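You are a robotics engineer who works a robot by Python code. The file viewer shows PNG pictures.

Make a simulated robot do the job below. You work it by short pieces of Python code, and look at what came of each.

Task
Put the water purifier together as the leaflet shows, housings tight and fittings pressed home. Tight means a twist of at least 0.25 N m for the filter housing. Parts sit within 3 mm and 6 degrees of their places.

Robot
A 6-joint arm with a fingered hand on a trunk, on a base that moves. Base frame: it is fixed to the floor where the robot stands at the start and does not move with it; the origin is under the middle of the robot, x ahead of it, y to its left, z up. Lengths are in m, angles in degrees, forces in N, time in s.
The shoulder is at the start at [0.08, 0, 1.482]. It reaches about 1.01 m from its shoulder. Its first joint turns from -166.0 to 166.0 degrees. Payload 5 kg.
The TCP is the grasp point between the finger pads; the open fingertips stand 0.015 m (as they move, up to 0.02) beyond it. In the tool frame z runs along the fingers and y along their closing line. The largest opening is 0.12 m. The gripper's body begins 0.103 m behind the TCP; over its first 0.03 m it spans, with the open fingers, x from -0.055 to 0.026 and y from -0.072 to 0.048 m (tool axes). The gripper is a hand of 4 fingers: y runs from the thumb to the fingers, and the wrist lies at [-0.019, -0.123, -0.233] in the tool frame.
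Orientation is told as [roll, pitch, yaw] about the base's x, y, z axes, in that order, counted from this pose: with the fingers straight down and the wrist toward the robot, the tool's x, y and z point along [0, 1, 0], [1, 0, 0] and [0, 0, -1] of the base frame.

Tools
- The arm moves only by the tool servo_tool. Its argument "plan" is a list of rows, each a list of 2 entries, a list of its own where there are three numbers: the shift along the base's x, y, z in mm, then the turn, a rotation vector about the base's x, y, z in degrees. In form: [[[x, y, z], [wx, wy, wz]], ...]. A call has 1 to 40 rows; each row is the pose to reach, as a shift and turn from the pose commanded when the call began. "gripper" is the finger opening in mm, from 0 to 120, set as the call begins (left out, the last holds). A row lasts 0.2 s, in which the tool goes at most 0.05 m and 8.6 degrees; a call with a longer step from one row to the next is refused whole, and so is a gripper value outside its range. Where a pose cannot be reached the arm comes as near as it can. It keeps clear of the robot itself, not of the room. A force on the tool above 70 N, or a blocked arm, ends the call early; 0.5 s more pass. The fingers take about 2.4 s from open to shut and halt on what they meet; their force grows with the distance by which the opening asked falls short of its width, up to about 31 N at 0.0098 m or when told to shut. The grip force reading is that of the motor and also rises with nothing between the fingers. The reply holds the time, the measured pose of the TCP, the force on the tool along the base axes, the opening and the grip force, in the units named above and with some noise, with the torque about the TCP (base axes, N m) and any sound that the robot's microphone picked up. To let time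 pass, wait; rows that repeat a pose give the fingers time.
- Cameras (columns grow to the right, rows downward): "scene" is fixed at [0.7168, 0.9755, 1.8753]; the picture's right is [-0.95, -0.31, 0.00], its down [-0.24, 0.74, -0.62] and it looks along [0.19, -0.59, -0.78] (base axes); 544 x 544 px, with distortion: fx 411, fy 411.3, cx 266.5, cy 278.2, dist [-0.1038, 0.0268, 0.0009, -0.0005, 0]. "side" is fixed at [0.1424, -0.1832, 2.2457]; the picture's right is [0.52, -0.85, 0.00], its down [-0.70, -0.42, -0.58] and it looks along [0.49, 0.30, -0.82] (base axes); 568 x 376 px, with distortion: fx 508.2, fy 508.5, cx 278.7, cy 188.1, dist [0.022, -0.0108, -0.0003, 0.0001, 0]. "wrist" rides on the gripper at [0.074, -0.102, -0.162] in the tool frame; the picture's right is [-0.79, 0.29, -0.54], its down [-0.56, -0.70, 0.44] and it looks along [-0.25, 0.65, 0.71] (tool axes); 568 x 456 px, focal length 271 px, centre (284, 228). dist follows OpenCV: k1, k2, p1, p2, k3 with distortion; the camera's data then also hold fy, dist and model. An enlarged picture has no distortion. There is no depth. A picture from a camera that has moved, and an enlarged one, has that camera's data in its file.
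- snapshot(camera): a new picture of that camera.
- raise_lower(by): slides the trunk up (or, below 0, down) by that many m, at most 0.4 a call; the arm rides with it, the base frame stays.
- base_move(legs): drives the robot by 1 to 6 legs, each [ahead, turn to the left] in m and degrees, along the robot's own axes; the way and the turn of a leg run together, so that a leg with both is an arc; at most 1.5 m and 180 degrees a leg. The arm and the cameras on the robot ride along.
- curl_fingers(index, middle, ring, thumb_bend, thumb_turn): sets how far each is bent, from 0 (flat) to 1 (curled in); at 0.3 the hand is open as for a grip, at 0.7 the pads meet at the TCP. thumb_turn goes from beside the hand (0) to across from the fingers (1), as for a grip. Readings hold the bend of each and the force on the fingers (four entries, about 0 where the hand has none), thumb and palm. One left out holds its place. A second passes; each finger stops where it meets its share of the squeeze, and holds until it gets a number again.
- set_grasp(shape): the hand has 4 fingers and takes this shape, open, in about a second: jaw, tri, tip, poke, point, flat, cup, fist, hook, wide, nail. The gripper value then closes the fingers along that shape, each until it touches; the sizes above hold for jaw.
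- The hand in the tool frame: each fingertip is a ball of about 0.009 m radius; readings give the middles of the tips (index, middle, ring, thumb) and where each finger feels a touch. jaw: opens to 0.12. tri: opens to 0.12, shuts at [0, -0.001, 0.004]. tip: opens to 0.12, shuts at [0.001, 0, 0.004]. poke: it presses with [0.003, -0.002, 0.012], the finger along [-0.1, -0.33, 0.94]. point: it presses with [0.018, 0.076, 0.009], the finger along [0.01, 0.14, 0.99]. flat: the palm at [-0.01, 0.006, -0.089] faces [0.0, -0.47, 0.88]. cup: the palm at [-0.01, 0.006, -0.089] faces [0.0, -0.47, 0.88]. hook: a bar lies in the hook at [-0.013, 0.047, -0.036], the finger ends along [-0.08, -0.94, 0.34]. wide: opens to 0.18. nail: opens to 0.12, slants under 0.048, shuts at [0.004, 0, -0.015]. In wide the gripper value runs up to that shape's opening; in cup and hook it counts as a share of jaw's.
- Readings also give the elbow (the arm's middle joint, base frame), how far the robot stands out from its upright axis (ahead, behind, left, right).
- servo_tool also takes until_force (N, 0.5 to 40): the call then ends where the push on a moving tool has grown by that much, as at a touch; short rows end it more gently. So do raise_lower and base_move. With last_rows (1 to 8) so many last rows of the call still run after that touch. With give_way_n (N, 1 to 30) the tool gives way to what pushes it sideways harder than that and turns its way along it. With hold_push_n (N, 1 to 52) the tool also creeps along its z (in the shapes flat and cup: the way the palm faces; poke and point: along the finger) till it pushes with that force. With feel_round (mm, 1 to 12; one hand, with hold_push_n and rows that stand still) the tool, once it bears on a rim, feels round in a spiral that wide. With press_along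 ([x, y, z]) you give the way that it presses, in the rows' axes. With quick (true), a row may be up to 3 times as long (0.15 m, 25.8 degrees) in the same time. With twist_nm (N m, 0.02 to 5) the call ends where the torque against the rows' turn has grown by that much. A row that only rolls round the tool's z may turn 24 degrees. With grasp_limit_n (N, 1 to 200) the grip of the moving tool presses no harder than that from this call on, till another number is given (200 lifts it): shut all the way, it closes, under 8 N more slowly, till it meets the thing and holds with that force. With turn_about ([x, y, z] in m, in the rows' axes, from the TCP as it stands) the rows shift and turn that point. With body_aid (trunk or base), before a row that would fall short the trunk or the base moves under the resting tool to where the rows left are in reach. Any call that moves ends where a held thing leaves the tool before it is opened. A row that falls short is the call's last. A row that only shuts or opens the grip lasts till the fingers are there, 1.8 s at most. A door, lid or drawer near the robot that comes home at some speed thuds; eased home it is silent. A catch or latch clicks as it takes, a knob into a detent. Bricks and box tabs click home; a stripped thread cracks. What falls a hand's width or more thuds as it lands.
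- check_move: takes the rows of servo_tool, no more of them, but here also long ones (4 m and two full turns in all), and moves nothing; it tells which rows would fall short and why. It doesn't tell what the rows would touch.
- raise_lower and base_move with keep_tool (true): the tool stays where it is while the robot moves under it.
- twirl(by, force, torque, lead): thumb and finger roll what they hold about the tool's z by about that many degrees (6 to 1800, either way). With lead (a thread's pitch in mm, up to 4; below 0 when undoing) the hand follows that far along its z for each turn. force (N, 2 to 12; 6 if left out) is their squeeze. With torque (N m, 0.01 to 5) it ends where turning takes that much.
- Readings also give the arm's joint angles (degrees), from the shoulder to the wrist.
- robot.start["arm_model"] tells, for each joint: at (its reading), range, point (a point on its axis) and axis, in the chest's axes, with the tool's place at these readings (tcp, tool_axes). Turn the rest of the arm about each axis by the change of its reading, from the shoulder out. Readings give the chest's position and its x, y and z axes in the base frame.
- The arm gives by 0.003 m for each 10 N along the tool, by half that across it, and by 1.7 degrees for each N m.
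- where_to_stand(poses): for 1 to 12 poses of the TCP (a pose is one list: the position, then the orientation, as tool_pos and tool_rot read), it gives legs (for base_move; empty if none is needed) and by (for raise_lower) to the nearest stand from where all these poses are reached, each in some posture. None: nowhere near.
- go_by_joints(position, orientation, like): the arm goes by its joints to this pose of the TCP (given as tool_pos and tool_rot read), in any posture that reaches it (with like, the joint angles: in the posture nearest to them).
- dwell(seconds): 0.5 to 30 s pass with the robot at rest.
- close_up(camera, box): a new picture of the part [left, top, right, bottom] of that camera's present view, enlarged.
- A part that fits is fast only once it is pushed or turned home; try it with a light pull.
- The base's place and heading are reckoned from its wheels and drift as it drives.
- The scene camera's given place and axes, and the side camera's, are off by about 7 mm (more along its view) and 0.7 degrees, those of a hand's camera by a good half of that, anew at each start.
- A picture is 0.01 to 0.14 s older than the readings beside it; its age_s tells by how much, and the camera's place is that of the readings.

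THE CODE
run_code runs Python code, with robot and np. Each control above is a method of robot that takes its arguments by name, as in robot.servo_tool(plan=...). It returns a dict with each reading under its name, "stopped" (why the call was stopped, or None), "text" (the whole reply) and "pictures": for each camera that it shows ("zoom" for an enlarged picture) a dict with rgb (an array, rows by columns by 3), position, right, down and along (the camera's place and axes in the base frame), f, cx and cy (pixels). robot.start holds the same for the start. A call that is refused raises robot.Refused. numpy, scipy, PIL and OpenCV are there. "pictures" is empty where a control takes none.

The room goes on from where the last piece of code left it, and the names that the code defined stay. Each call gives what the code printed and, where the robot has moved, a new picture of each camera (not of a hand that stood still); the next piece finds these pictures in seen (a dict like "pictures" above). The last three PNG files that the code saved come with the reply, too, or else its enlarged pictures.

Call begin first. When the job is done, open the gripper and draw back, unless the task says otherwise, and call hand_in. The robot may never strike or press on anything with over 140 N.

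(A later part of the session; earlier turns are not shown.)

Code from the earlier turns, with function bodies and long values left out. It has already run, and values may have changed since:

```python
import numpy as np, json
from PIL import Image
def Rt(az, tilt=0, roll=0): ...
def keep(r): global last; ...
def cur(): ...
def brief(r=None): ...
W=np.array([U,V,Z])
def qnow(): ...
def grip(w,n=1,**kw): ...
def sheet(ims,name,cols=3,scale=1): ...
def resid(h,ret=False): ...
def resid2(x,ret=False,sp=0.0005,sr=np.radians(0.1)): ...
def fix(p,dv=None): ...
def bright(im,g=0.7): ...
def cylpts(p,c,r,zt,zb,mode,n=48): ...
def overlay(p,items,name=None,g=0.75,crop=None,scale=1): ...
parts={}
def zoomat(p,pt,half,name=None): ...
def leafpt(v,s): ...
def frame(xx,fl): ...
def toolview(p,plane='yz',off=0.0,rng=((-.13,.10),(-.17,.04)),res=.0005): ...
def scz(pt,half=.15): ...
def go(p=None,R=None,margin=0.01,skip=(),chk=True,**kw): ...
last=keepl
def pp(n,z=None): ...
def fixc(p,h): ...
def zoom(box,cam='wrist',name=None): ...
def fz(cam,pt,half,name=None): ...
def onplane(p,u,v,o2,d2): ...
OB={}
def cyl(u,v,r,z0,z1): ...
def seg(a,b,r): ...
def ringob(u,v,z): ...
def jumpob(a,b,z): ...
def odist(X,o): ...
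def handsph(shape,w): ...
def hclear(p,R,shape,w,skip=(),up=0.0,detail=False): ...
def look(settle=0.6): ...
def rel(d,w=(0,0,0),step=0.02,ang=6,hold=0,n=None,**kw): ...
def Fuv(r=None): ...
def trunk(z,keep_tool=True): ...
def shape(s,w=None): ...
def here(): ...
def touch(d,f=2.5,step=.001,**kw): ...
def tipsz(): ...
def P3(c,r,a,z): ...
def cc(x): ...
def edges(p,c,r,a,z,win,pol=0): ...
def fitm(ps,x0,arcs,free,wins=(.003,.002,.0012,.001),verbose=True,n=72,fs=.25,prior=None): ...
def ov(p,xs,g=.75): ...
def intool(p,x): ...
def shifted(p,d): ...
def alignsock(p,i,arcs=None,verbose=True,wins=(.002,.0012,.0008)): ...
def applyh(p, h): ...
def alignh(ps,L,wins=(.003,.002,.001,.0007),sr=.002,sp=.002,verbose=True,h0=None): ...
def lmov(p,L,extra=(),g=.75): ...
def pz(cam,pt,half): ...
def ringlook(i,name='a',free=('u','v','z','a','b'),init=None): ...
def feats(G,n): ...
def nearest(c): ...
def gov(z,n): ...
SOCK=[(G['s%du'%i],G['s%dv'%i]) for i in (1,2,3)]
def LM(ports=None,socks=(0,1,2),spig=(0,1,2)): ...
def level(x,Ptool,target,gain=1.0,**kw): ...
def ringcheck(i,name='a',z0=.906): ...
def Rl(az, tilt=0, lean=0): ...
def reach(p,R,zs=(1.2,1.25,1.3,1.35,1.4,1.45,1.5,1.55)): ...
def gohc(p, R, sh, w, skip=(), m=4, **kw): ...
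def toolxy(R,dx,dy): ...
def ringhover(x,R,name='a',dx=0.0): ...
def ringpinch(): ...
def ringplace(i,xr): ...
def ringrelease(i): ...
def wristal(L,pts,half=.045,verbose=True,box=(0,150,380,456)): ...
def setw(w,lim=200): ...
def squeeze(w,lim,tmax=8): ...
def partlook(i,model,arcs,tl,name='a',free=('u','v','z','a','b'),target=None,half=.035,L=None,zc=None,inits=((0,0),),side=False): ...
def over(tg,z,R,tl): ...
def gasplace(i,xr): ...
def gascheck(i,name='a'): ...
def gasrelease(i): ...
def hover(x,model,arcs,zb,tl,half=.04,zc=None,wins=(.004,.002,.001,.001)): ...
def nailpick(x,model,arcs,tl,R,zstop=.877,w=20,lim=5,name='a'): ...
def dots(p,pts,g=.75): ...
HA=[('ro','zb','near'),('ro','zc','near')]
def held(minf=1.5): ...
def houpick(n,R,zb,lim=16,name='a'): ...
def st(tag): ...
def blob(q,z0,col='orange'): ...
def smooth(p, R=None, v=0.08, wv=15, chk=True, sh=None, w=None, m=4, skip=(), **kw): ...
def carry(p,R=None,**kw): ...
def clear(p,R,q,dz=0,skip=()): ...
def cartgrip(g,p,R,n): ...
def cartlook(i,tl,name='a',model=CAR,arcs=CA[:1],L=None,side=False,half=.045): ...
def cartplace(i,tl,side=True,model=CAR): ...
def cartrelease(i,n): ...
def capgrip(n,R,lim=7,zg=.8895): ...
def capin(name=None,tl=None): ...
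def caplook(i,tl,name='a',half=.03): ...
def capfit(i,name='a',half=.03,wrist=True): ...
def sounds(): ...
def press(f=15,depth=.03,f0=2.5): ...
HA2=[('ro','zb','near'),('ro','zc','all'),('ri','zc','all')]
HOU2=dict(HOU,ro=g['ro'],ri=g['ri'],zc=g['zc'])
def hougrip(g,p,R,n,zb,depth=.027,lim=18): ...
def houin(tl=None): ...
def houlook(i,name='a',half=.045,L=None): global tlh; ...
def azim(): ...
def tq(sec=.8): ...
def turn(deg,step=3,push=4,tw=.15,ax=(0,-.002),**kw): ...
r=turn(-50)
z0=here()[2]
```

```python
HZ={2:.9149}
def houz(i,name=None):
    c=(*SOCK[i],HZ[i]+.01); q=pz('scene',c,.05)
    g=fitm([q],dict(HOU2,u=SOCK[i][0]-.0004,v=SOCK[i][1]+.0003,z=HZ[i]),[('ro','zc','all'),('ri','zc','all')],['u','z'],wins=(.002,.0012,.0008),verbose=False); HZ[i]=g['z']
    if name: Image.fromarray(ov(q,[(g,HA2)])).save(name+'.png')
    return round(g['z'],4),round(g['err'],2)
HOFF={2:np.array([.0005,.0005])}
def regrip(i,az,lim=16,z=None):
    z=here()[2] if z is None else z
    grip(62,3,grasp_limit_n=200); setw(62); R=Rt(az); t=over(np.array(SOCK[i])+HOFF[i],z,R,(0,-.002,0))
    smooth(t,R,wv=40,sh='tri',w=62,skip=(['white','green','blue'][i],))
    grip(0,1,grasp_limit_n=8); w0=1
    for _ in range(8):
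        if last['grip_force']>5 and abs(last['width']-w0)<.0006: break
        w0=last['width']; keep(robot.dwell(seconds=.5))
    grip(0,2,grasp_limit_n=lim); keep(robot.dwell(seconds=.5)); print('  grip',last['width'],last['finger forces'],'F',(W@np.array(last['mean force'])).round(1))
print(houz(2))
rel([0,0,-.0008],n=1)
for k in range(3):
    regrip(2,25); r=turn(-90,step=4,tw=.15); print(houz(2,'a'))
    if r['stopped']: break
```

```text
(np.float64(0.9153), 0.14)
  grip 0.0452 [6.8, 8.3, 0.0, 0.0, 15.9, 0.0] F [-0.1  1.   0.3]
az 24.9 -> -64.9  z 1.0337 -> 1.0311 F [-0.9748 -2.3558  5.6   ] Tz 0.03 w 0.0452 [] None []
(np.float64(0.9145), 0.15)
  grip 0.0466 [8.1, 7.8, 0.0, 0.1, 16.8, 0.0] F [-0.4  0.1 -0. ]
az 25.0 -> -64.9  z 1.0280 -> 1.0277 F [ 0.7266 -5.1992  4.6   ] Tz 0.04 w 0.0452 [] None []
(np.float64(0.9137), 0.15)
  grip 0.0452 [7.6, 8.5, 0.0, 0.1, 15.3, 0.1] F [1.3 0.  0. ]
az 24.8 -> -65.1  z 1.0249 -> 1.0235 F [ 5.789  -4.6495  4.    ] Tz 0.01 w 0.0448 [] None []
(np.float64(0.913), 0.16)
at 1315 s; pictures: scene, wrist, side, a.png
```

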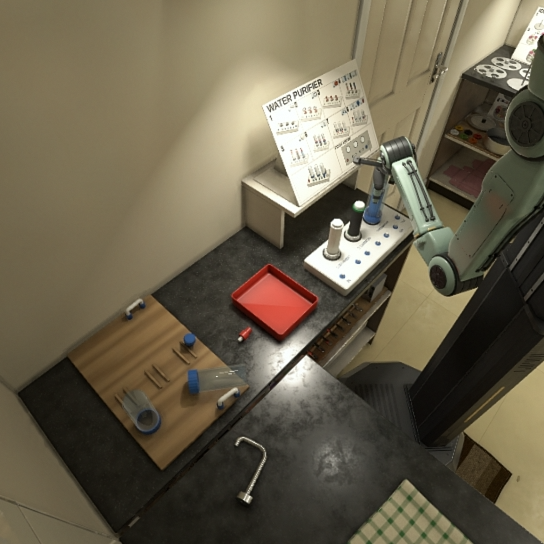

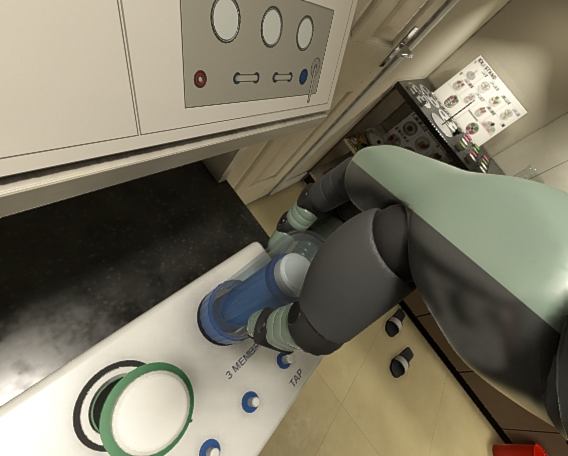

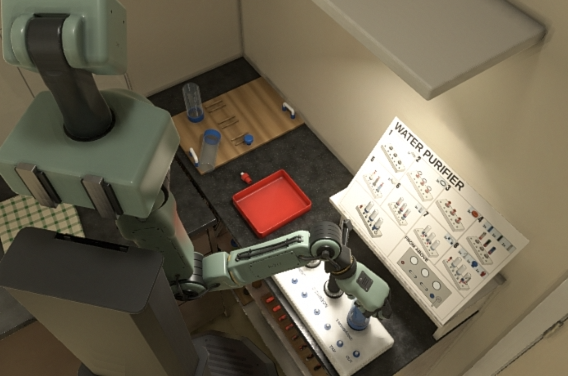

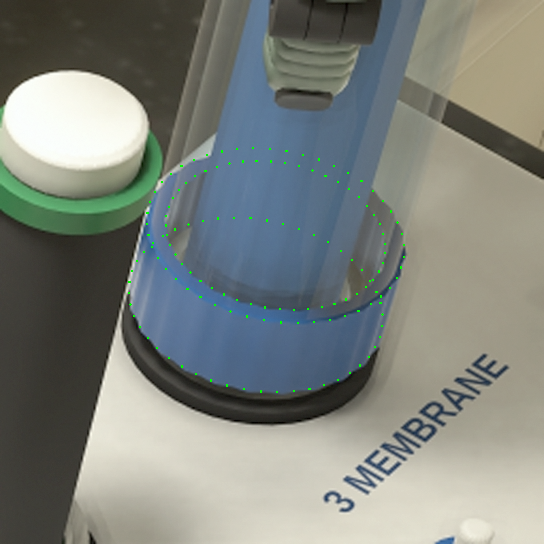

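```python
def nullf(k=.00018):
    keep(robot.dwell(seconds=.5)); F=W@np.array(last['mean force'])
    if np.hypot(F[0],F[1])>1.2: rel([F[0]*k,F[1]*k,0],n=1)
    return F
def stroke(i,a0=25,a1=-65,tw=.15,step=4,parts_=3):
    regrip(i,a0,z=HZ[i]+.1175)
    for k in range(parts_):
        r=turn((a1-a0)/parts_,step=step,tw=tw,push=3)
        if r['stopped']: break
        if k<parts_-1: nullf()
    print(houz(i,'a')); return r['stopped']
for k in range(4):
    if stroke(2): break
```

```text
grip 0.0454 [7.9, 8.2, 0.1, 0.1, 15.9, 0.0] F [0.3 0.7 0.3]
az 24.5 -> -4.9  z 1.0286 -> 1.0285 F [4.2784 1.9481 1.3   ] Tz 0.04 w 0.0447 [] None []
az -4.9 -> -34.9  z 1.0283 -> 1.0273 F [ 6.6906 -1.2192  4.3   ] Tz 0.06 w 0.0467 [] None []
az -35.0 -> -64.9  z 1.0273 -> 1.0278 F [ 7.5545 -3.2449  3.3   ] Tz 0.07 w 0.0468 [] None []
(np.float64(0.9122), 0.17)
  grip 0.0473 [7.5, 9.0, 0.0, 0.0, 15.8, 0.0] F [0.3 0.5 0.1]
az 24.9 -> -5.0  z 1.0270 -> 1.0274 F [4.1816 1.4576 2.1   ] Tz 0.01 w 0.0469 [] None []
az -5.0 -> -35.1  z 1.0274 -> 1.0272 F [5.2662 2.2015 1.3   ] Tz 0.01 w 0.046 [] None []
az -35.1 -> -65.1  z 1.0273 -> 1.0263 F [4.6986 0.1527 3.7   ] Tz 0.01 w 0.046 [] None []
(np.float64(0.9115), 0.14)
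  grip 0.0496 [6.6, 8.7, 0.0, 0.0, 15.4, 0.1] F [ 0.2 -0.2  0.3]
az 25.1 -> -5.1  z 1.0262 -> 1.0258 F [-0.0732  1.0745  2.1   ] Tz 0.05 w 0.0496 [] None []
az -5.1 -> -34.9  z 1.0257 -> 1.0254 F [3.5345 3.0328 4.1   ] Tz 0.03 w 0.0494 [] None []
az -35.0 -> -64.8  z 1.0255 -> 1.0244 F [4.6991 3.1494 3.3   ] Tz 0.04 w 0.049 [] None []
(np.float64(0.9108), 0.13)
  grip 0.0484 [7.3, 6.9, 0.1, 0.0, 15.5, 0.0] F [-0.7  0.5  0.1]
az 24.5 -> -5.1  z 1.0276 -> 1.0261 F [ 0.8008 -0.2805  2.5   ] Tz 0.07 w 0.0486 [] None []
az -5.1 -> -35.2  z 1.0261 -> 1.0261 F [1.8624 1.8951 2.6   ] Tz 0.04 w 0.048 [] None []
az -35.4 -> -65.3  z 1.0261 -> 1.0259 F [2.3298 3.2299 3.7   ] Tz 0.03 w 0.0478 [] None []
(np.float64(0.91), 0.14)
at 1383 s; pictures: scene, wrist, side, a.png
```

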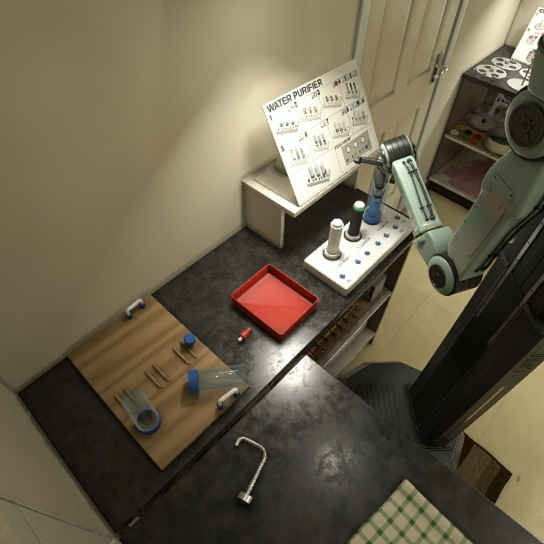

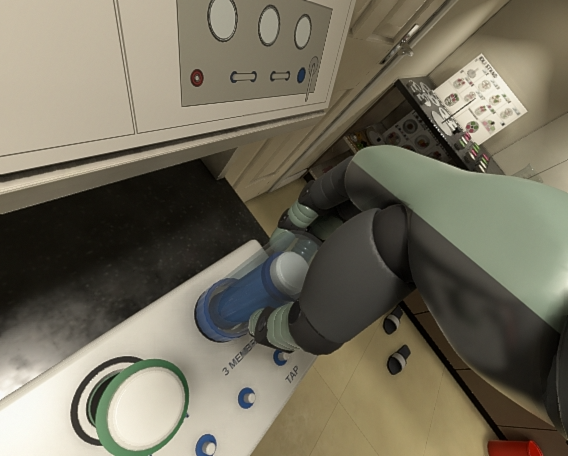

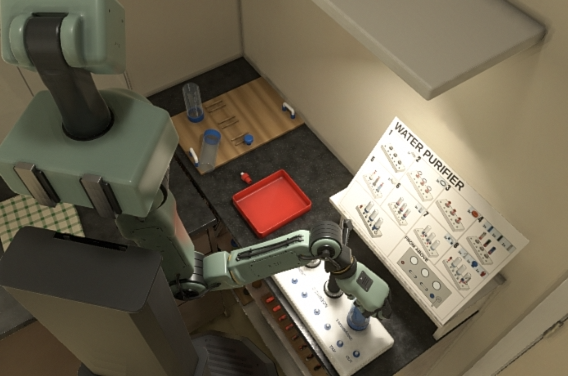

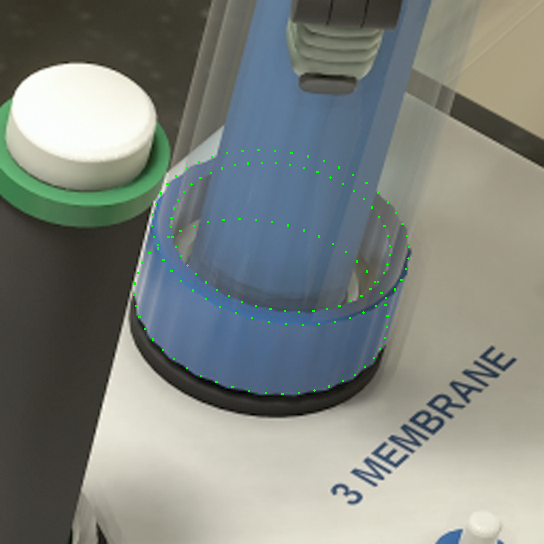

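```python
for k in range(6):
    if stroke(2,step=2.5,tw=.13): break
print(tq())
```

```text
grip 0.0473 [7.1, 8.3, 0.0, 0.0, 15.9, 0.0] F [ 0.2  0.6 -0.1]
az 25.2 -> -5.0  z 1.0274 -> 1.0256 F [-0.824  1.712  2.4  ] Tz 0.0 w 0.0474 [] None []
az -5.0 -> -35.1  z 1.0256 -> 1.0270 F [0.5406 0.2602 5.6   ] Tz 0.04 w 0.0474 [] None []
az -35.2 -> -65.0  z 1.0270 -> 1.0253 F [-0.5474 -0.7074  3.4   ] Tz 0.02 w 0.0475 [] None []
(np.float64(0.9093), 0.13)
  grip 0.0453 [6.8, 8.2, 0.0, 0.0, 15.8, 0.0] F [ 0.3 -0.8  0.4]
az 25.0 -> -5.2  z 1.0256 -> 1.0262 F [ 0.5604 -1.395   2.1   ] Tz 0.03 w 0.0449 [] None []
az -5.2 -> -35.1  z 1.0259 -> 1.0266 F [ 0.3532 -3.2704  2.6   ] Tz 0.04 w 0.0448 [] None []
az -35.1 -> -64.9  z 1.0265 -> 1.0259 F [-1.1483 -1.9954  2.4   ] Tz 0.06 w 0.0447 [] None []
(np.float64(0.9085), 0.16)
  grip 0.0472 [6.9, 8.3, 0.0, 0.1, 16.2, 0.1] F [-0.7  0.4  0.2]
az 24.8 -> -5.0  z 1.0266 -> 1.0272 F [0.2405 1.1145 3.5   ] Tz 0.03 w 0.0463 [] None []
az -5.0 -> -34.9  z 1.0272 -> 1.0262 F [1.8788 0.0164 2.9   ] Tz 0.04 w 0.0457 [] None []
az -34.9 -> -65.1  z 1.0262 -> 1.0242 F [ 1.2345 -1.1815  2.2   ] Tz 0.04 w 0.0462 [] None []
(np.float64(0.9077), 0.15)
  grip 0.0457 [7.9, 7.9, 0.0, 0.1, 15.5, 0.1] F [ 0.8 -0.1  0.5]
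az 24.8 -> -5.1  z 1.0260 -> 1.0253 F [0.2303 0.4438 3.3   ] Tz 0.04 w 0.0457 [] None []
az -5.1 -> -35.1  z 1.0253 -> 1.0252 F [-0.5677 -2.0488  1.6   ] Tz 0.06 w 0.0456 [] None []
az -35.0 -> -64.9  z 1.0252 -> 1.0249 F [0.0935 0.2669 2.4   ] Tz 0.17 w 0.0456 [] None []
(np.float64(0.907), 0.17)
  grip 0.0472 [7.7, 7.9, 0.0, 0.0, 16.0, 0.0] F [-0.1  0.2  0.2]
az 24.9 -> 22.2  z 1.0239 -> 1.0240 F [ 0.7941 -0.7276  0.3   ] Tz 0.16 w 0.0462 [] stopped in row 3: the torque grew by the amount asked; the commanded pose is now the measured one []
(np.float64(0.907), 0.15)
(array([0.3   , 0.0223, 1.11  ]), array([ 0.0224, -0.0003,  0.16  ]))
at 1466 s; pictures: scene, wrist, side, a.png
```

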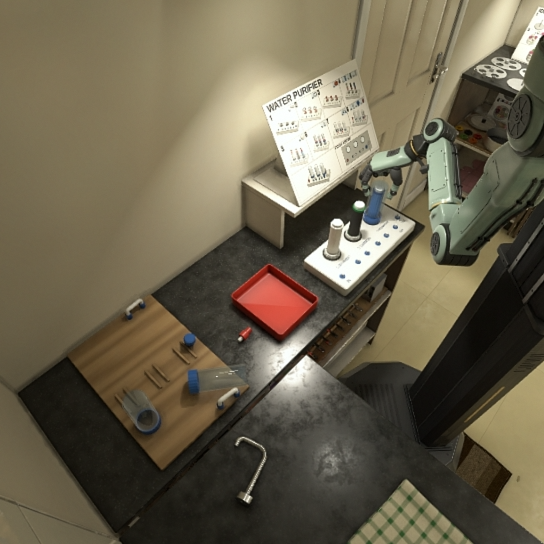

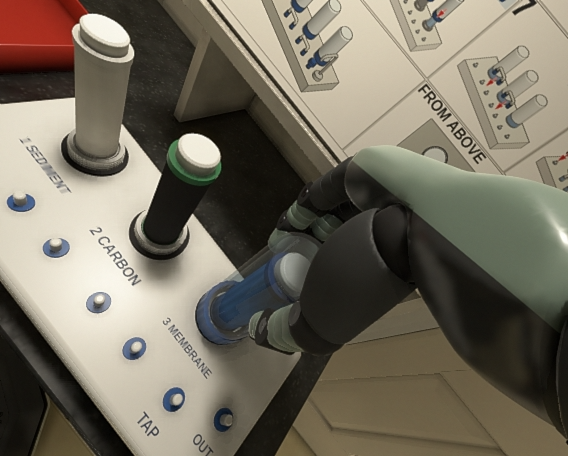

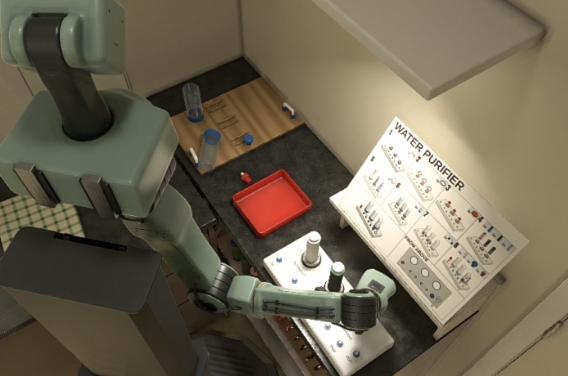

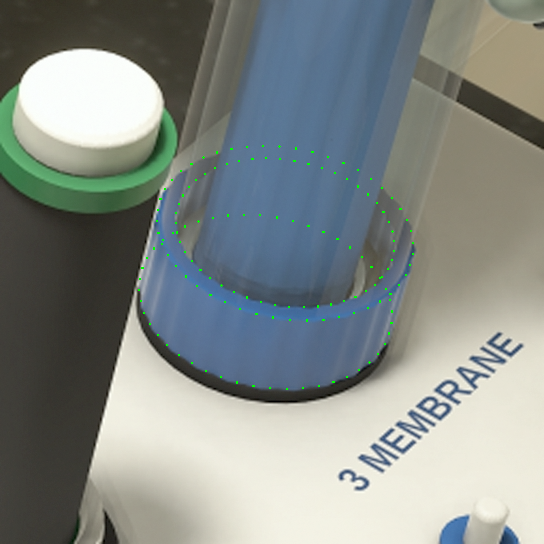

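```python
def tz(n=4):
    ts=[]
    for _ in range(n): keep(robot.dwell(seconds=.5)); ts.append(last['torque'][2])
    return float(np.mean(ts))
def tighten(i,goal=.37,maxdeg=60,dstep=2):
    log=[]; a0=azim()
    for k in range(int(maxdeg/dstep)):
        R_=cur()[1]; c=R_@np.array([0,-.002,0])
        r=keep(robot.servo_tool(plan=[[[0,0,0],[0,0,-dstep*j/2]] for j in (1,2)],turn_about=c.tolist(),twist_nm=.25)); t0=last['torque'][2]; s=sounds()
        t=tz(2); log.append((round(azim()-a0,1),t0,round(t,3))+tuple(s))
        if s or (t>=goal and tz(3)>=goal-.015): break
        F=W@np.array(last['mean force'])
        if np.hypot(F[0],F[1])>2.5: rel([F[0]*.00018,F[1]*.00018,0],n=1)
    print(log); print('twist held',round(tz(5),3),'F',(W@np.array(last['mean force'])).round(1),houz(i,'a'))
grip(0,2,grasp_limit_n=20)
tighten(2)
```

```text
[(np.float64(-2.1), 0.23, 0.235), (np.float64(-3.8), 0.29, 0.285), (np.float64(-5.7), 0.29, 0.315), (np.float64(-7.9), 0.35, 0.385)]
twist held 0.384 F [-0.   0.5  0.2] (np.float64(0.9069), 0.15)
at 1477 s; pictures: scene, wrist, side, a.png
```

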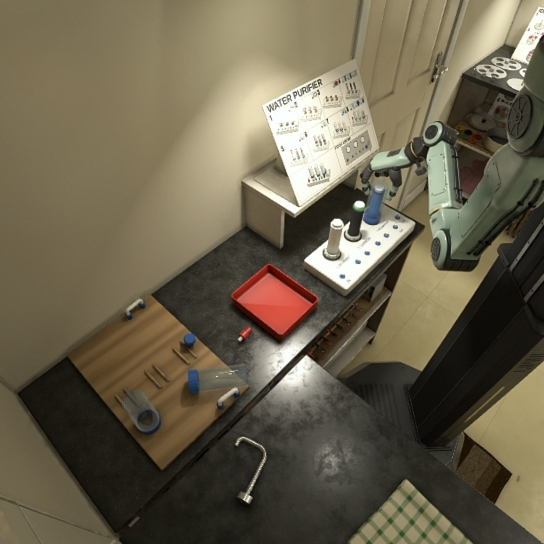

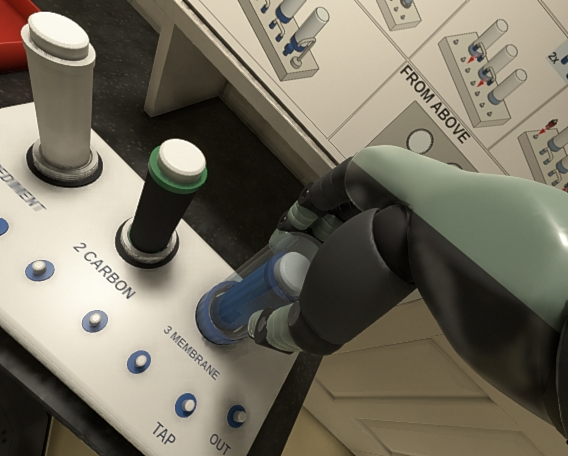

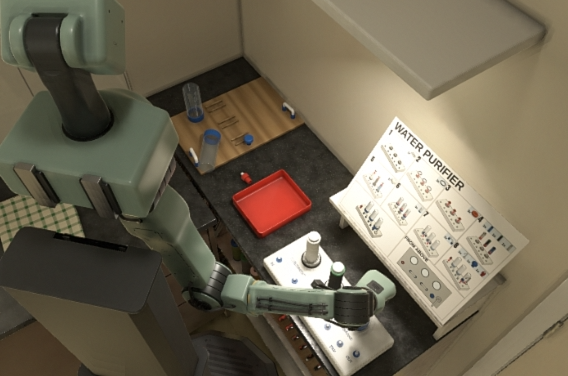

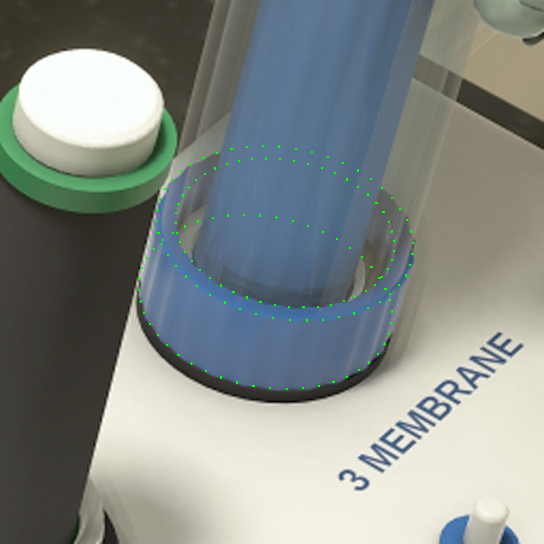

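```python
grip(56,3,grasp_limit_n=200); setw(70); print('zero twist',tz(3)); rel([0,0,.06],step=.012)
OB['blue']=[cyl(*SOCK[2],.0295,.903,1.05)]
smooth((.66,.30,1.10),Rt(0),sh='tri',w=70); smooth((.68,.62,1.10),Rt(10),v=.15,sh='tri',w=70)
x=parts['hB']; zb=.8697
for az in (20,35,50,65): print(az,hclear((x['u'],x['v'],.985),Rt(az),'tri',70,skip=('hB',),up=.08,detail=True), reach((x['u'],x['v'],.985),Rt(az)),reach((x['u'],x['v'],1.09),Rt(az)))
R=Rt(40)
smooth((.68,.90,1.08),R,v=.15,wv=25,sh='tri',w=70); trunk(1.38)
smooth((x['u'],x['v'],1.07),R,v=.12,sh='tri',w=70); smooth((x['u'],x['v'],1.04),R,sh='tri',w=70)
p=look(); z=zoomat(p,(x['u'],x['v'],zb+.07),.075); z2=zoomat(p,(x['u'],x['v'],zb+.01),.04)
g=fitm([z2],dict(HOU2,u=x['u'],v=x['v'],z=zb),HA2,['u','v'])
sheet([ov(z,[(g,HA+[('rt','zt')])]),ov(z2,[(g,HA2)])],'a',2,.8); print(intool(p,g)*1000)
```

```text
zero twist -0.023333333333333334
20 [('rails', 96.9), ('board', 102.0), ('top', 114.0)] [1.2, 1.25, 1.3, 1.35, 1.4, 1.45, 1.5, 1.55] [1.2, 1.25, 1.3, 1.35, 1.4, 1.45, 1.5, 1.55]
35 [('rails', 96.5), ('board', 102.0), ('hA', 108.2)] [1.2, 1.25, 1.3, 1.35, 1.4, 1.45, 1.5, 1.55] [1.2, 1.25, 1.3, 1.35, 1.4, 1.45, 1.5, 1.55]
50 [('rails', 97.5), ('hA', 99.7), ('board', 102.0)] [1.2, 1.25, 1.3, 1.35, 1.4, 1.45, 1.5, 1.55] [1.2, 1.25, 1.3, 1.35, 1.4, 1.45, 1.5, 1.55]
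65 [('hA', 93.3), ('rails', 99.9), ('board', 102.0)] [1.2, 1.25, 1.3, 1.35, 1.4, 1.45, 1.5, 1.55] [1.2, 1.25, 1.3, 1.35, 1.4, 1.45, 1.5, 1.55]
{'ro': 0.0295, 'rt': 0.0278, 'zb': 0.0, 'zc': 0.0219, 'zt': 0.14, 'a': 0.0, 'b': 0.0, 'ri': 0.0251, 'u': 0.6514, 'v': 1.1426, 'z': 0.8697, 'err': 0.1728, 'n': 158.0}
[ -0.803   -2.535  170.2588]
at 1498 s; pictures: scene, wrist, side, a.png
```

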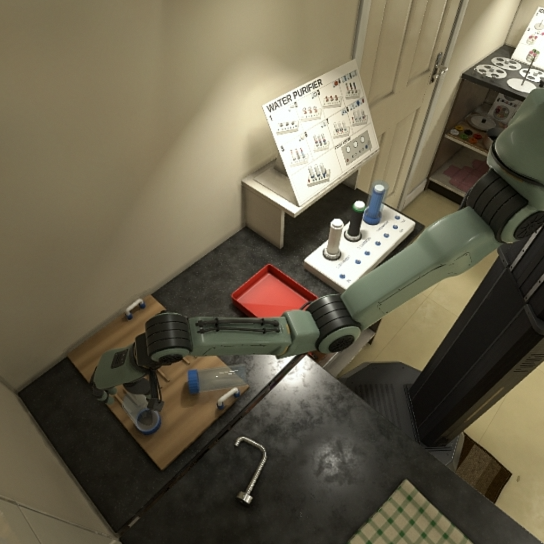

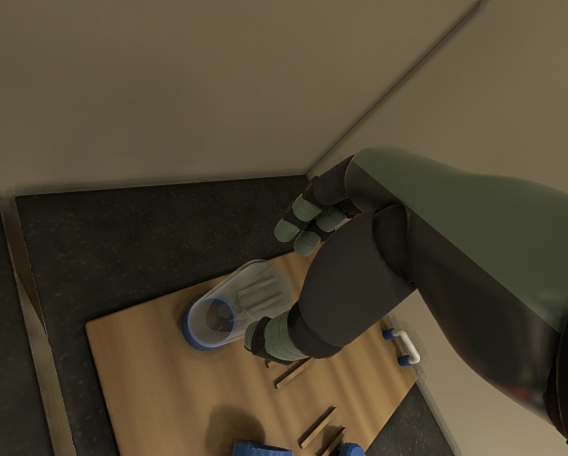

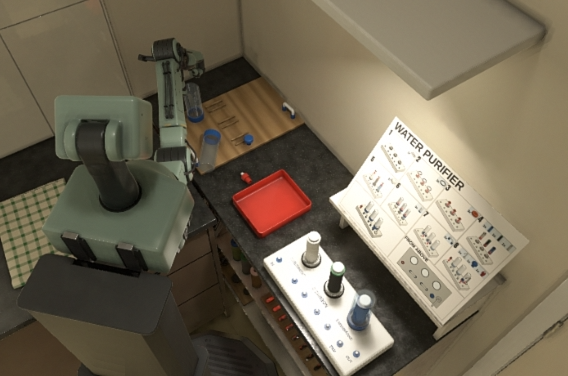

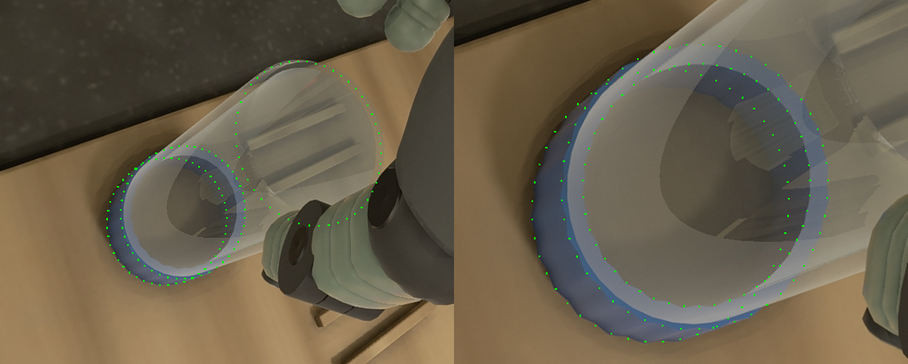

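```python
tlh=hougrip(g,p,R,'hB',zb)
carry((here()[0],here()[1],1.01),v=.04); houin()
carry((.80,1.08,1.04),v=.06); houin()
carry((.80,.85,1.04),Rt(25),v=.06,sh='tri',w=48); houin()
trunk(1.555); held()
carry((.70,.64,1.06),Rt(5),v=.06,sh='tri',w=48)
carry((.69,.60,1.172),Rt(0),v=.06,sh='tri',w=48); tlh=houin(); Image.fromarray(look()['rgb']).save('b.png')
```

```text
corr [ -0.2  -1.3 -54.8]
t 1503.2 uvz [0.6509 1.1421 0.984 ] rot [0.0, -0.2, 14.3] F [0.3, -0.8, -0.5] T [0.0, 0.02, 0.02] w 0.0493 g 3.8 ff [1.7, 2.7, 0.1, 0.0, 4.5, 0.0] stop None
[[11.5, 32.4, 4.7], [0.1, -38.4, 4.2]]
t 1504.9 uvz [0.651  1.1422 0.9841] rot [0.0, -0.2, 14.3] F [0.9, 0.3, 0.4] T [0.0, 0.0, 0.03] w 0.047 g 9.4 ff [4.3, 6.1, 0.0, 0.1, 10.6, 0.0] stop None
[[11.9, 30.9, 5.2], [-0.6, -36.4, 4.0]]
t 1506.5 uvz [0.6503 1.1439 0.9838] rot [0.0, -0.2, 14.3] F [0.5, -0.3, 0.5] T [-0.01, 0.0, 0.03] w 0.0464 g 17.7 ff [8.2, 9.8, 0.1, 0.0, 18.4, 0.0] stop None
[[11.5, 32.0, 5.3], [1.6, -36.9, 3.7]]
[[0.0095, 0.0243, 0.0049], [-0.0088, 0.0252, 0.0058], None, [0.001, -0.0304, 0.0039]]
bottom in tool [  0.3162  -1.8387 114.4168] 0.1800898296501084
t 1509.9 uvz [0.651  1.1439 0.9901] rot [0.0, -0.2, 14.3] F [-0.6, 0.2, -0.7] T [0.01, 0.02, 0.04] w 0.0465 g 18.0 ff [8.1, 10.6, 0.1, 0.0, 18.9, 0.1] stop None
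lifted [  0.1765  -1.8179 114.4147] 0.13390080888651254
in tool [  1.2  -1.8 114.4] 0.16 w 0.0468 [9.7, 9.7, 0.0, 0.0, 19.1, 0.0]
in tool [  0.8  -1.8 114.5] 0.16 w 0.0468 [9.4, 10.4, 0.1, 0.0, 19.2, 0.0]
in tool [  0.8  -1.7 114.6] 0.17 w 0.0468 [9.5, 10.5, 0.0, 0.0, 19.1, 0.0]
in tool [ -1.4  -2.  114.4] 0.21 w 0.0463 [9.2, 11.6, 0.1, 0.1, 19.2, 0.0]
at 1534 s; pictures: scene, wrist, side, a.png, b.png
```

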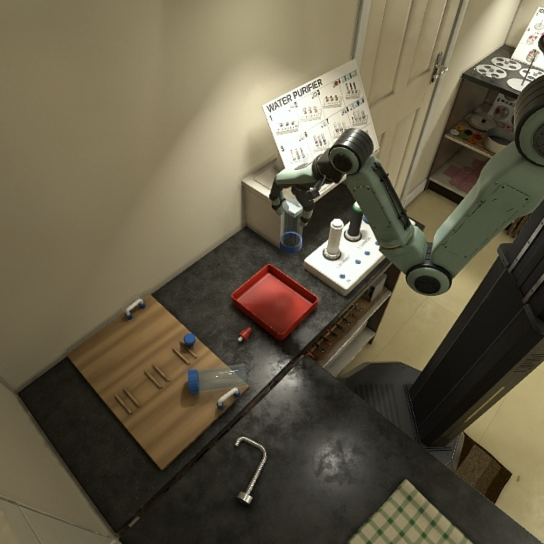

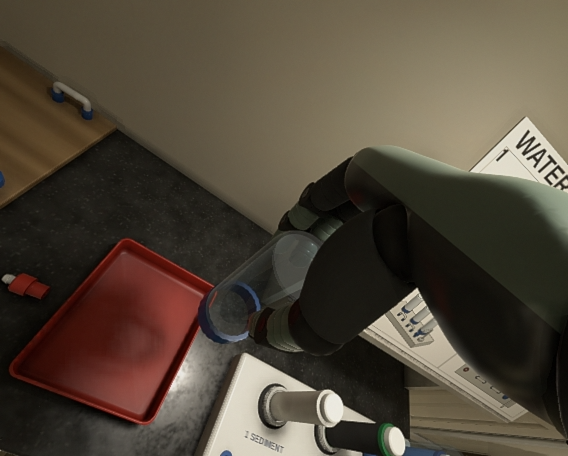

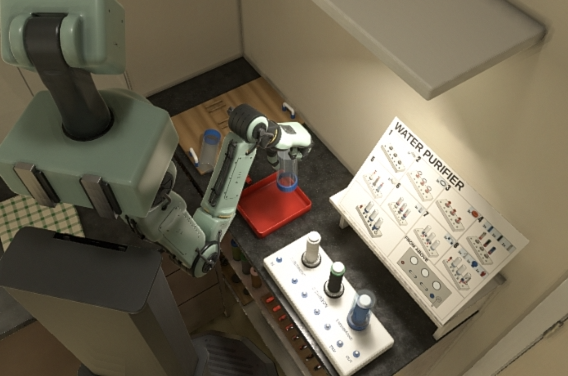

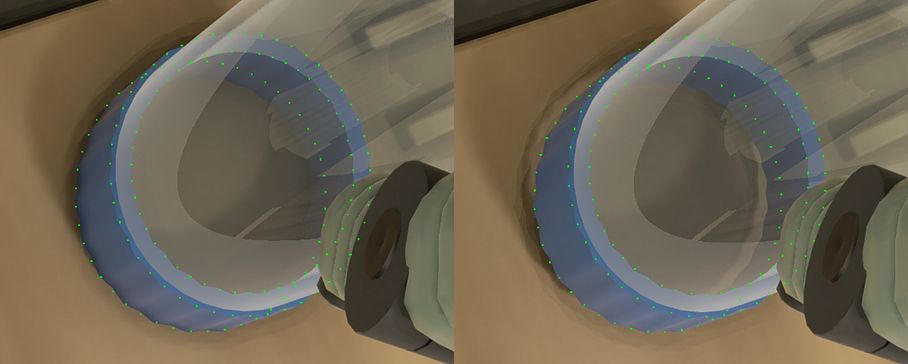

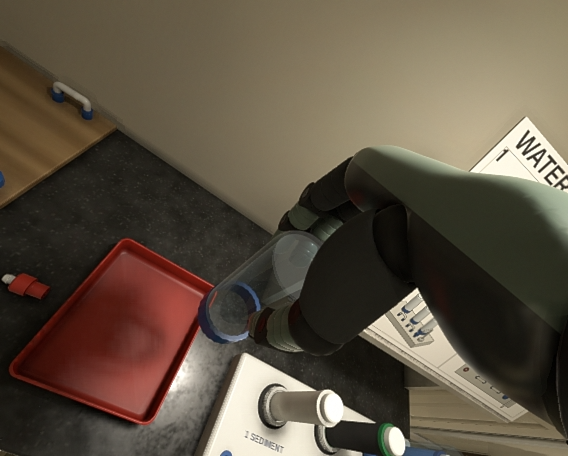

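```python
carry((.675,.42,1.172),Rt(-8),v=.06,sh='tri',w=48)
R=Rt(-12); tlh=houin(); t=over(SOCK[1],1.054,R,tlh)
carry(t,R,v=.06,sh='tri',w=48)
xs,xj=houlook(1,'b'); off=np.array([xj['u'],xj['v']])-SOCK[1]; assert np.linalg.norm(off)<.004
rel([-off[0],-off[1],0],n=1)
r=rel([0,0,-.10],step=.005,until_force=3); brief(); assert not r['stopped']
tlh=houin()
R=Rt(25); carry(over(SOCK[1],.95,R,tlh),R,wv=15,sh='tri',w=48,skip=('green',))
r=rel([0,0,-.025],step=.004,until_force=3); brief(); assert not r['stopped']
tlh=houin()
xs,xj=houlook(1,L=LM(socks=[],spig=[])); print(qnow())
```

```text
in tool [ -1.3  -2.2 114.3] 0.18 w 0.0463 [9.1, 11.5, 0.0, 0.0, 18.8, 0.1]
  view off [-1.49  0.54] 0.17 159
  view off [-0.24 -0.55] 0.16 176
  view off [-1.22 -0.46] 0.15 170
  joint [-1.1  -0.35] z 1.0541 0.27 pred [-1.6  0.2] 1.0541 tool-axis off [-1.1  1.3]
t 1546.4 uvz [0.6651 0.3122 1.0685] rot [0.0, 0.0, -37.7] F [-0.2, 0.0, -0.4] T [0.02, 0.05, -0.04] w 0.0465 g 18.0 ff [9.1, 11.5, 0.1, 0.0, 18.8, 0.0] stop None
in tool [ -1.5  -2.2 114.6] 0.2 w 0.0465 [9.1, 11.5, 0.1, 0.0, 18.9, 0.0]
t 1552.2 uvz [0.6622 0.3152 1.0392] rot [0.1, 0.3, -0.8] F [-0.1, 0.8, -1.1] T [0.01, 0.0, -0.01] w 0.0465 g 17.6 ff [9.1, 11.3, 0.0, 0.0, 18.7, 0.0] stop None
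in tool [ -1.4  -2.2 114.5] 0.21 w 0.0465 [9.2, 11.4, 0.1, 0.1, 18.8, 0.0]
align mm [-0.72  0.31 -1.72] deg [0.03 0.04 0.11] err 0.14 166
  view off [-1.33 -0.27] 0.2 123
  view off [-1.52  0.79] 0.15 134
  view off [-1.18  0.07] 0.19 101
  joint [-1.01 -0.12] z 0.9239 0.21 pred [-1.2 -0.3] 0.9249 tool-axis off [-1.5  1.2]
[ 83.3  -0.1   0.  118.1  32.7 -97.9 -52.7]
at 1553 s; pictures: scene, wrist, side, b.png, a.png
```

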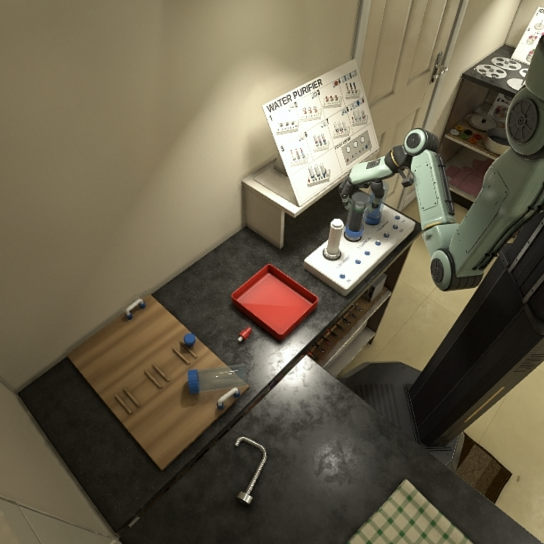

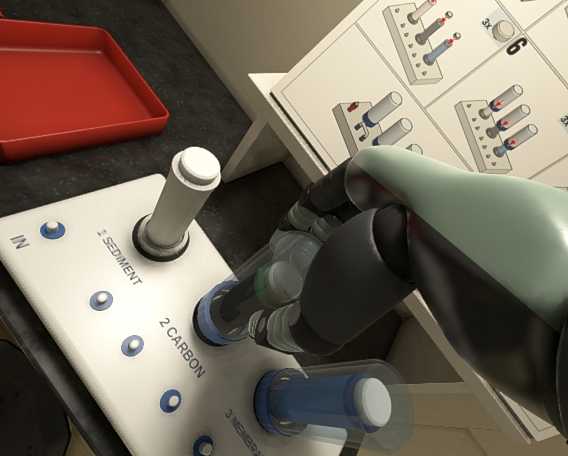

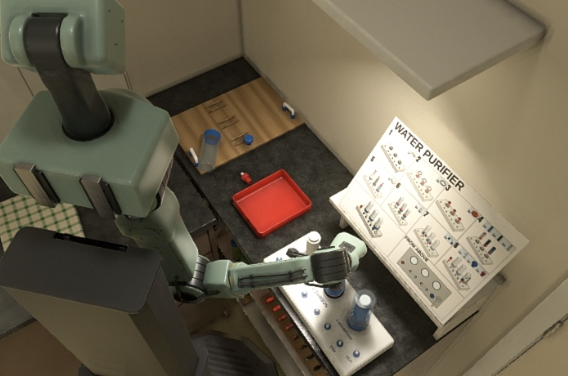

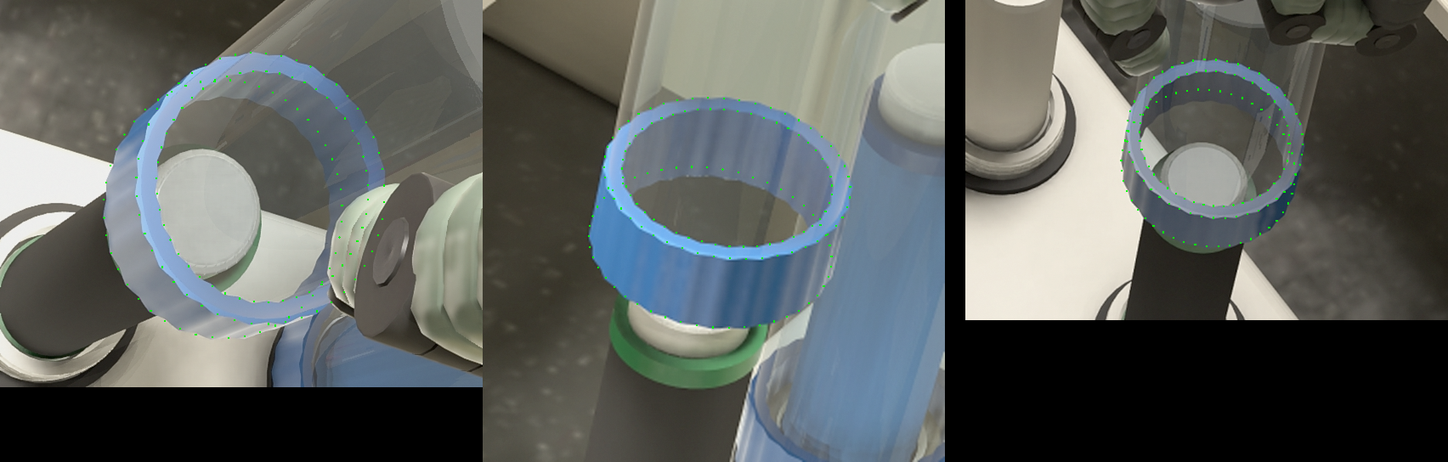

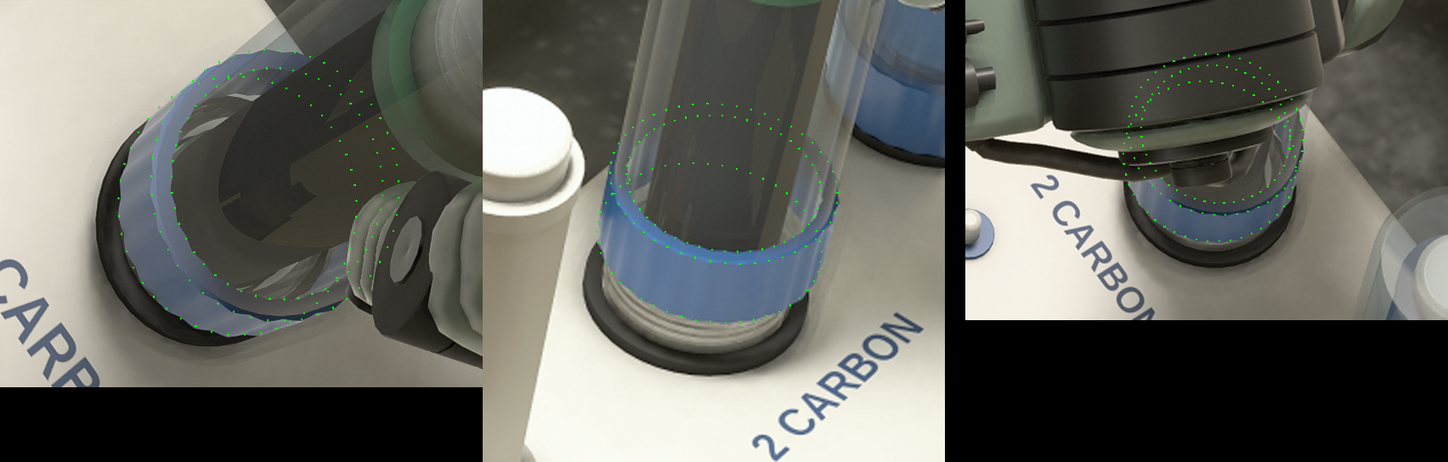

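```python
rel([.0009,-.0001,-.002],n=1)
touch([0,0,-.02],f=3,step=.0007); keep(robot.dwell(seconds=.5)); brief(); print(last['mean force'],sounds(),'bottom z',here()[2]-tlh[2])
touch([0,0,-.004],f=5,step=.0005); brief()
HZ[1]=.9157; HOFF[1]=np.array([.0005,.0008]); print(houz(1,'a')); assert HZ[1]<.9172
for k in range(3):
    r=turn(-27,push=3); assert not r['stopped']; nullf()
z0=here()[2]; touch([0,0,.004],f=5,step=.0005); print(tq(),here()[2]-z0,houz(1,'a'))
```

```text
t 1556.6 uvz [0.6632 0.3145 1.0348] rot [0.0, 0.3, -0.8] F [0.0, 1.0, 1.1] T [0.01, 0.01, 0.01] w 0.0466 g 17.6 ff [9.8, 9.9, 0.1, 0.0, 18.7, 0.0] stop None
[-0.41, 0.4, 0.75] [] bottom z 0.9203003109340053
t 1558.3 uvz [0.6636 0.3137 1.0308] rot [0.0, 0.2, -0.8] F [0.8, -2.3, -0.3] T [-0.01, -0.03, 0.01] w 0.0466 g 18.1 ff [9.3, 11.1, 0.1, 0.1, 18.8, 0.1] stop None
(np.float64(0.9159), 0.13)
az 24.9 -> -2.0  z 1.0308 -> 1.0305 F [ 1.3044 -2.4796  2.5   ] Tz 0.11 w 0.0462 [] None []
az -2.0 -> -29.2  z 1.0305 -> 1.0310 F [-0.9816 -2.8029  1.8   ] Tz 0.0 w 0.0467 [] None []
az -29.1 -> -56.0  z 1.0310 -> 1.0300 F [0.4939 0.1267 2.    ] Tz 0.04 w 0.0465 [] None []
(array([-0.3216,  0.3224, -1.3   ]), array([-0.0087,  0.018 ,  0.    ])) 0.00029999999999996696 (np.float64(0.9152), 0.15)
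at 1570 s; pictures: scene, wrist, side, a.png
```

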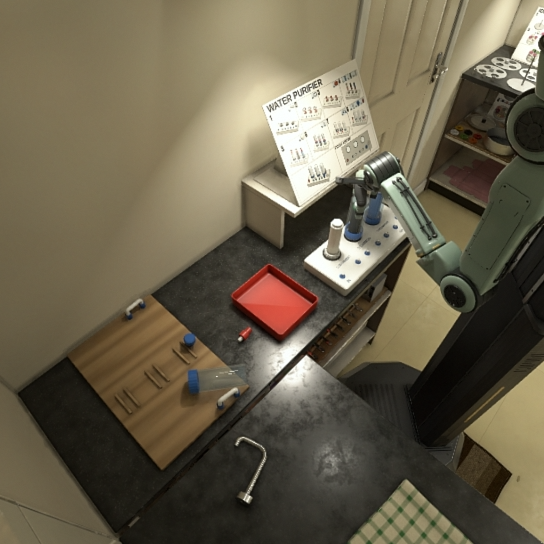

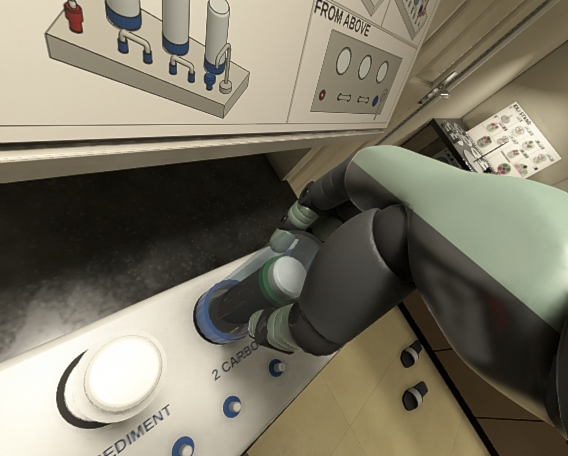

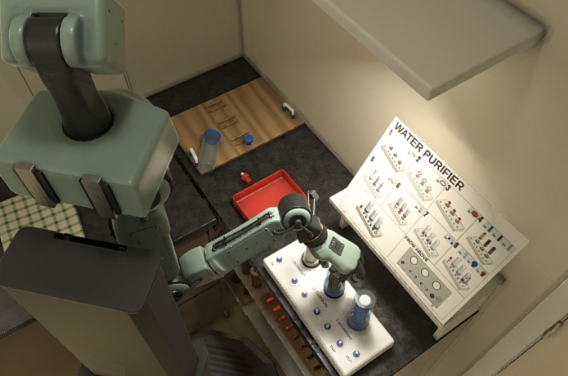

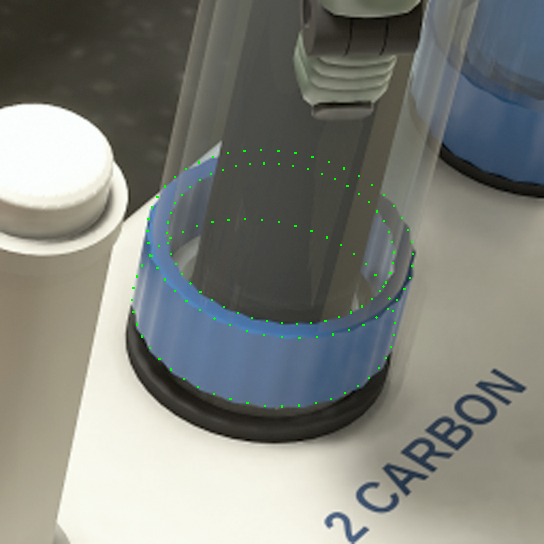

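```python
import io,contextlib
def screw(i,a0,a1,nmax=14):
    for k in range(nmax):
        buf=io.StringIO()
        try:
            with contextlib.redirect_stdout(buf):
                zb_=HZ[i]; st=stroke(i,a0,a1,step=4 if HZ[i]>.9085 else 2.5,tw=.14)
        except Exception:
            print(buf.getvalue()); raise
        L=buf.getvalue().strip().split('\n'); print(k,L[-2],'| z',round(HZ[i],4))
        if st or last['torque'][2]>.14: break
        assert zb_-HZ[i]>.0003,'not sinking'
screw(1,32,-52); print(tq())
```

```text
0 az -23.9 -> -51.8  z 1.0326 -> 1.0321 F [-0.9045 -0.6572  3.8   ] Tz 0.05 w 0.0464 [] None [] | z 0.9145
1 az -24.4 -> -52.1  z 1.0300 -> 1.0300 F [ 2.9967 -0.0005  3.1   ] Tz 0.06 w 0.0465 [] None [] | z 0.9138
2 az -23.9 -> -52.2  z 1.0287 -> 1.0278 F [ 3.6438 -1.5757  4.1   ] Tz 0.08 w 0.0459 [] None [] | z 0.9131
3 az -23.9 -> -52.0  z 1.0281 -> 1.0273 F [2.8232 0.3599 3.7   ] Tz 0.03 w 0.0471 [] None [] | z 0.9124
4 az -23.9 -> -51.9  z 1.0286 -> 1.0286 F [2.0094 2.7427 3.4   ] Tz 0.05 w 0.0482 [] None [] | z 0.9117
5 az -24.0 -> -51.8  z 1.0260 -> 1.0265 F [-0.1402 -0.4004  3.9   ] Tz 0.03 w 0.0474 [] None [] | z 0.911
6 az -24.3 -> -52.3  z 1.0276 -> 1.0274 F [ 0.4968 -2.6464  3.5   ] Tz 0.07 w 0.0452 [] None [] | z 0.9103
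7 az -23.6 -> -51.8  z 1.0252 -> 1.0250 F [ 2.1784 -3.8346  3.1   ] Tz 0.04 w 0.0454 [] None [] | z 0.9096
8 az -24.0 -> -52.0  z 1.0252 -> 1.0244 F [ 5.9861 -3.4449  3.1   ] Tz 0.07 w 0.0445 [] None [] | z 0.9089
9 az -24.0 -> -52.0  z 1.0233 -> 1.0217 F [7.1951 2.5749 2.2   ] Tz 0.08 w 0.0478 [] None [] | z 0.9082
10 az -24.0 -> -52.1  z 1.0218 -> 1.0224 F [5.2229 2.2916 0.8   ] Tz 0.06 w 0.0475 [] None [] | z 0.9075
11 az -24.0 -> -36.7  z 1.0220 -> 1.0220 F [0.9011 0.4337 1.1   ] Tz 0.03 w 0.0474 [] stopped in row 7: the torque grew by the amount asked; the commanded pose is now the measured one [] | z 0.907
(array([0.2674, 0.8279, 0.97  ]), array([-0.0007, -0.0447,  0.08  ]))
at 1764 s; pictures: scene, wrist, side, a.png
```

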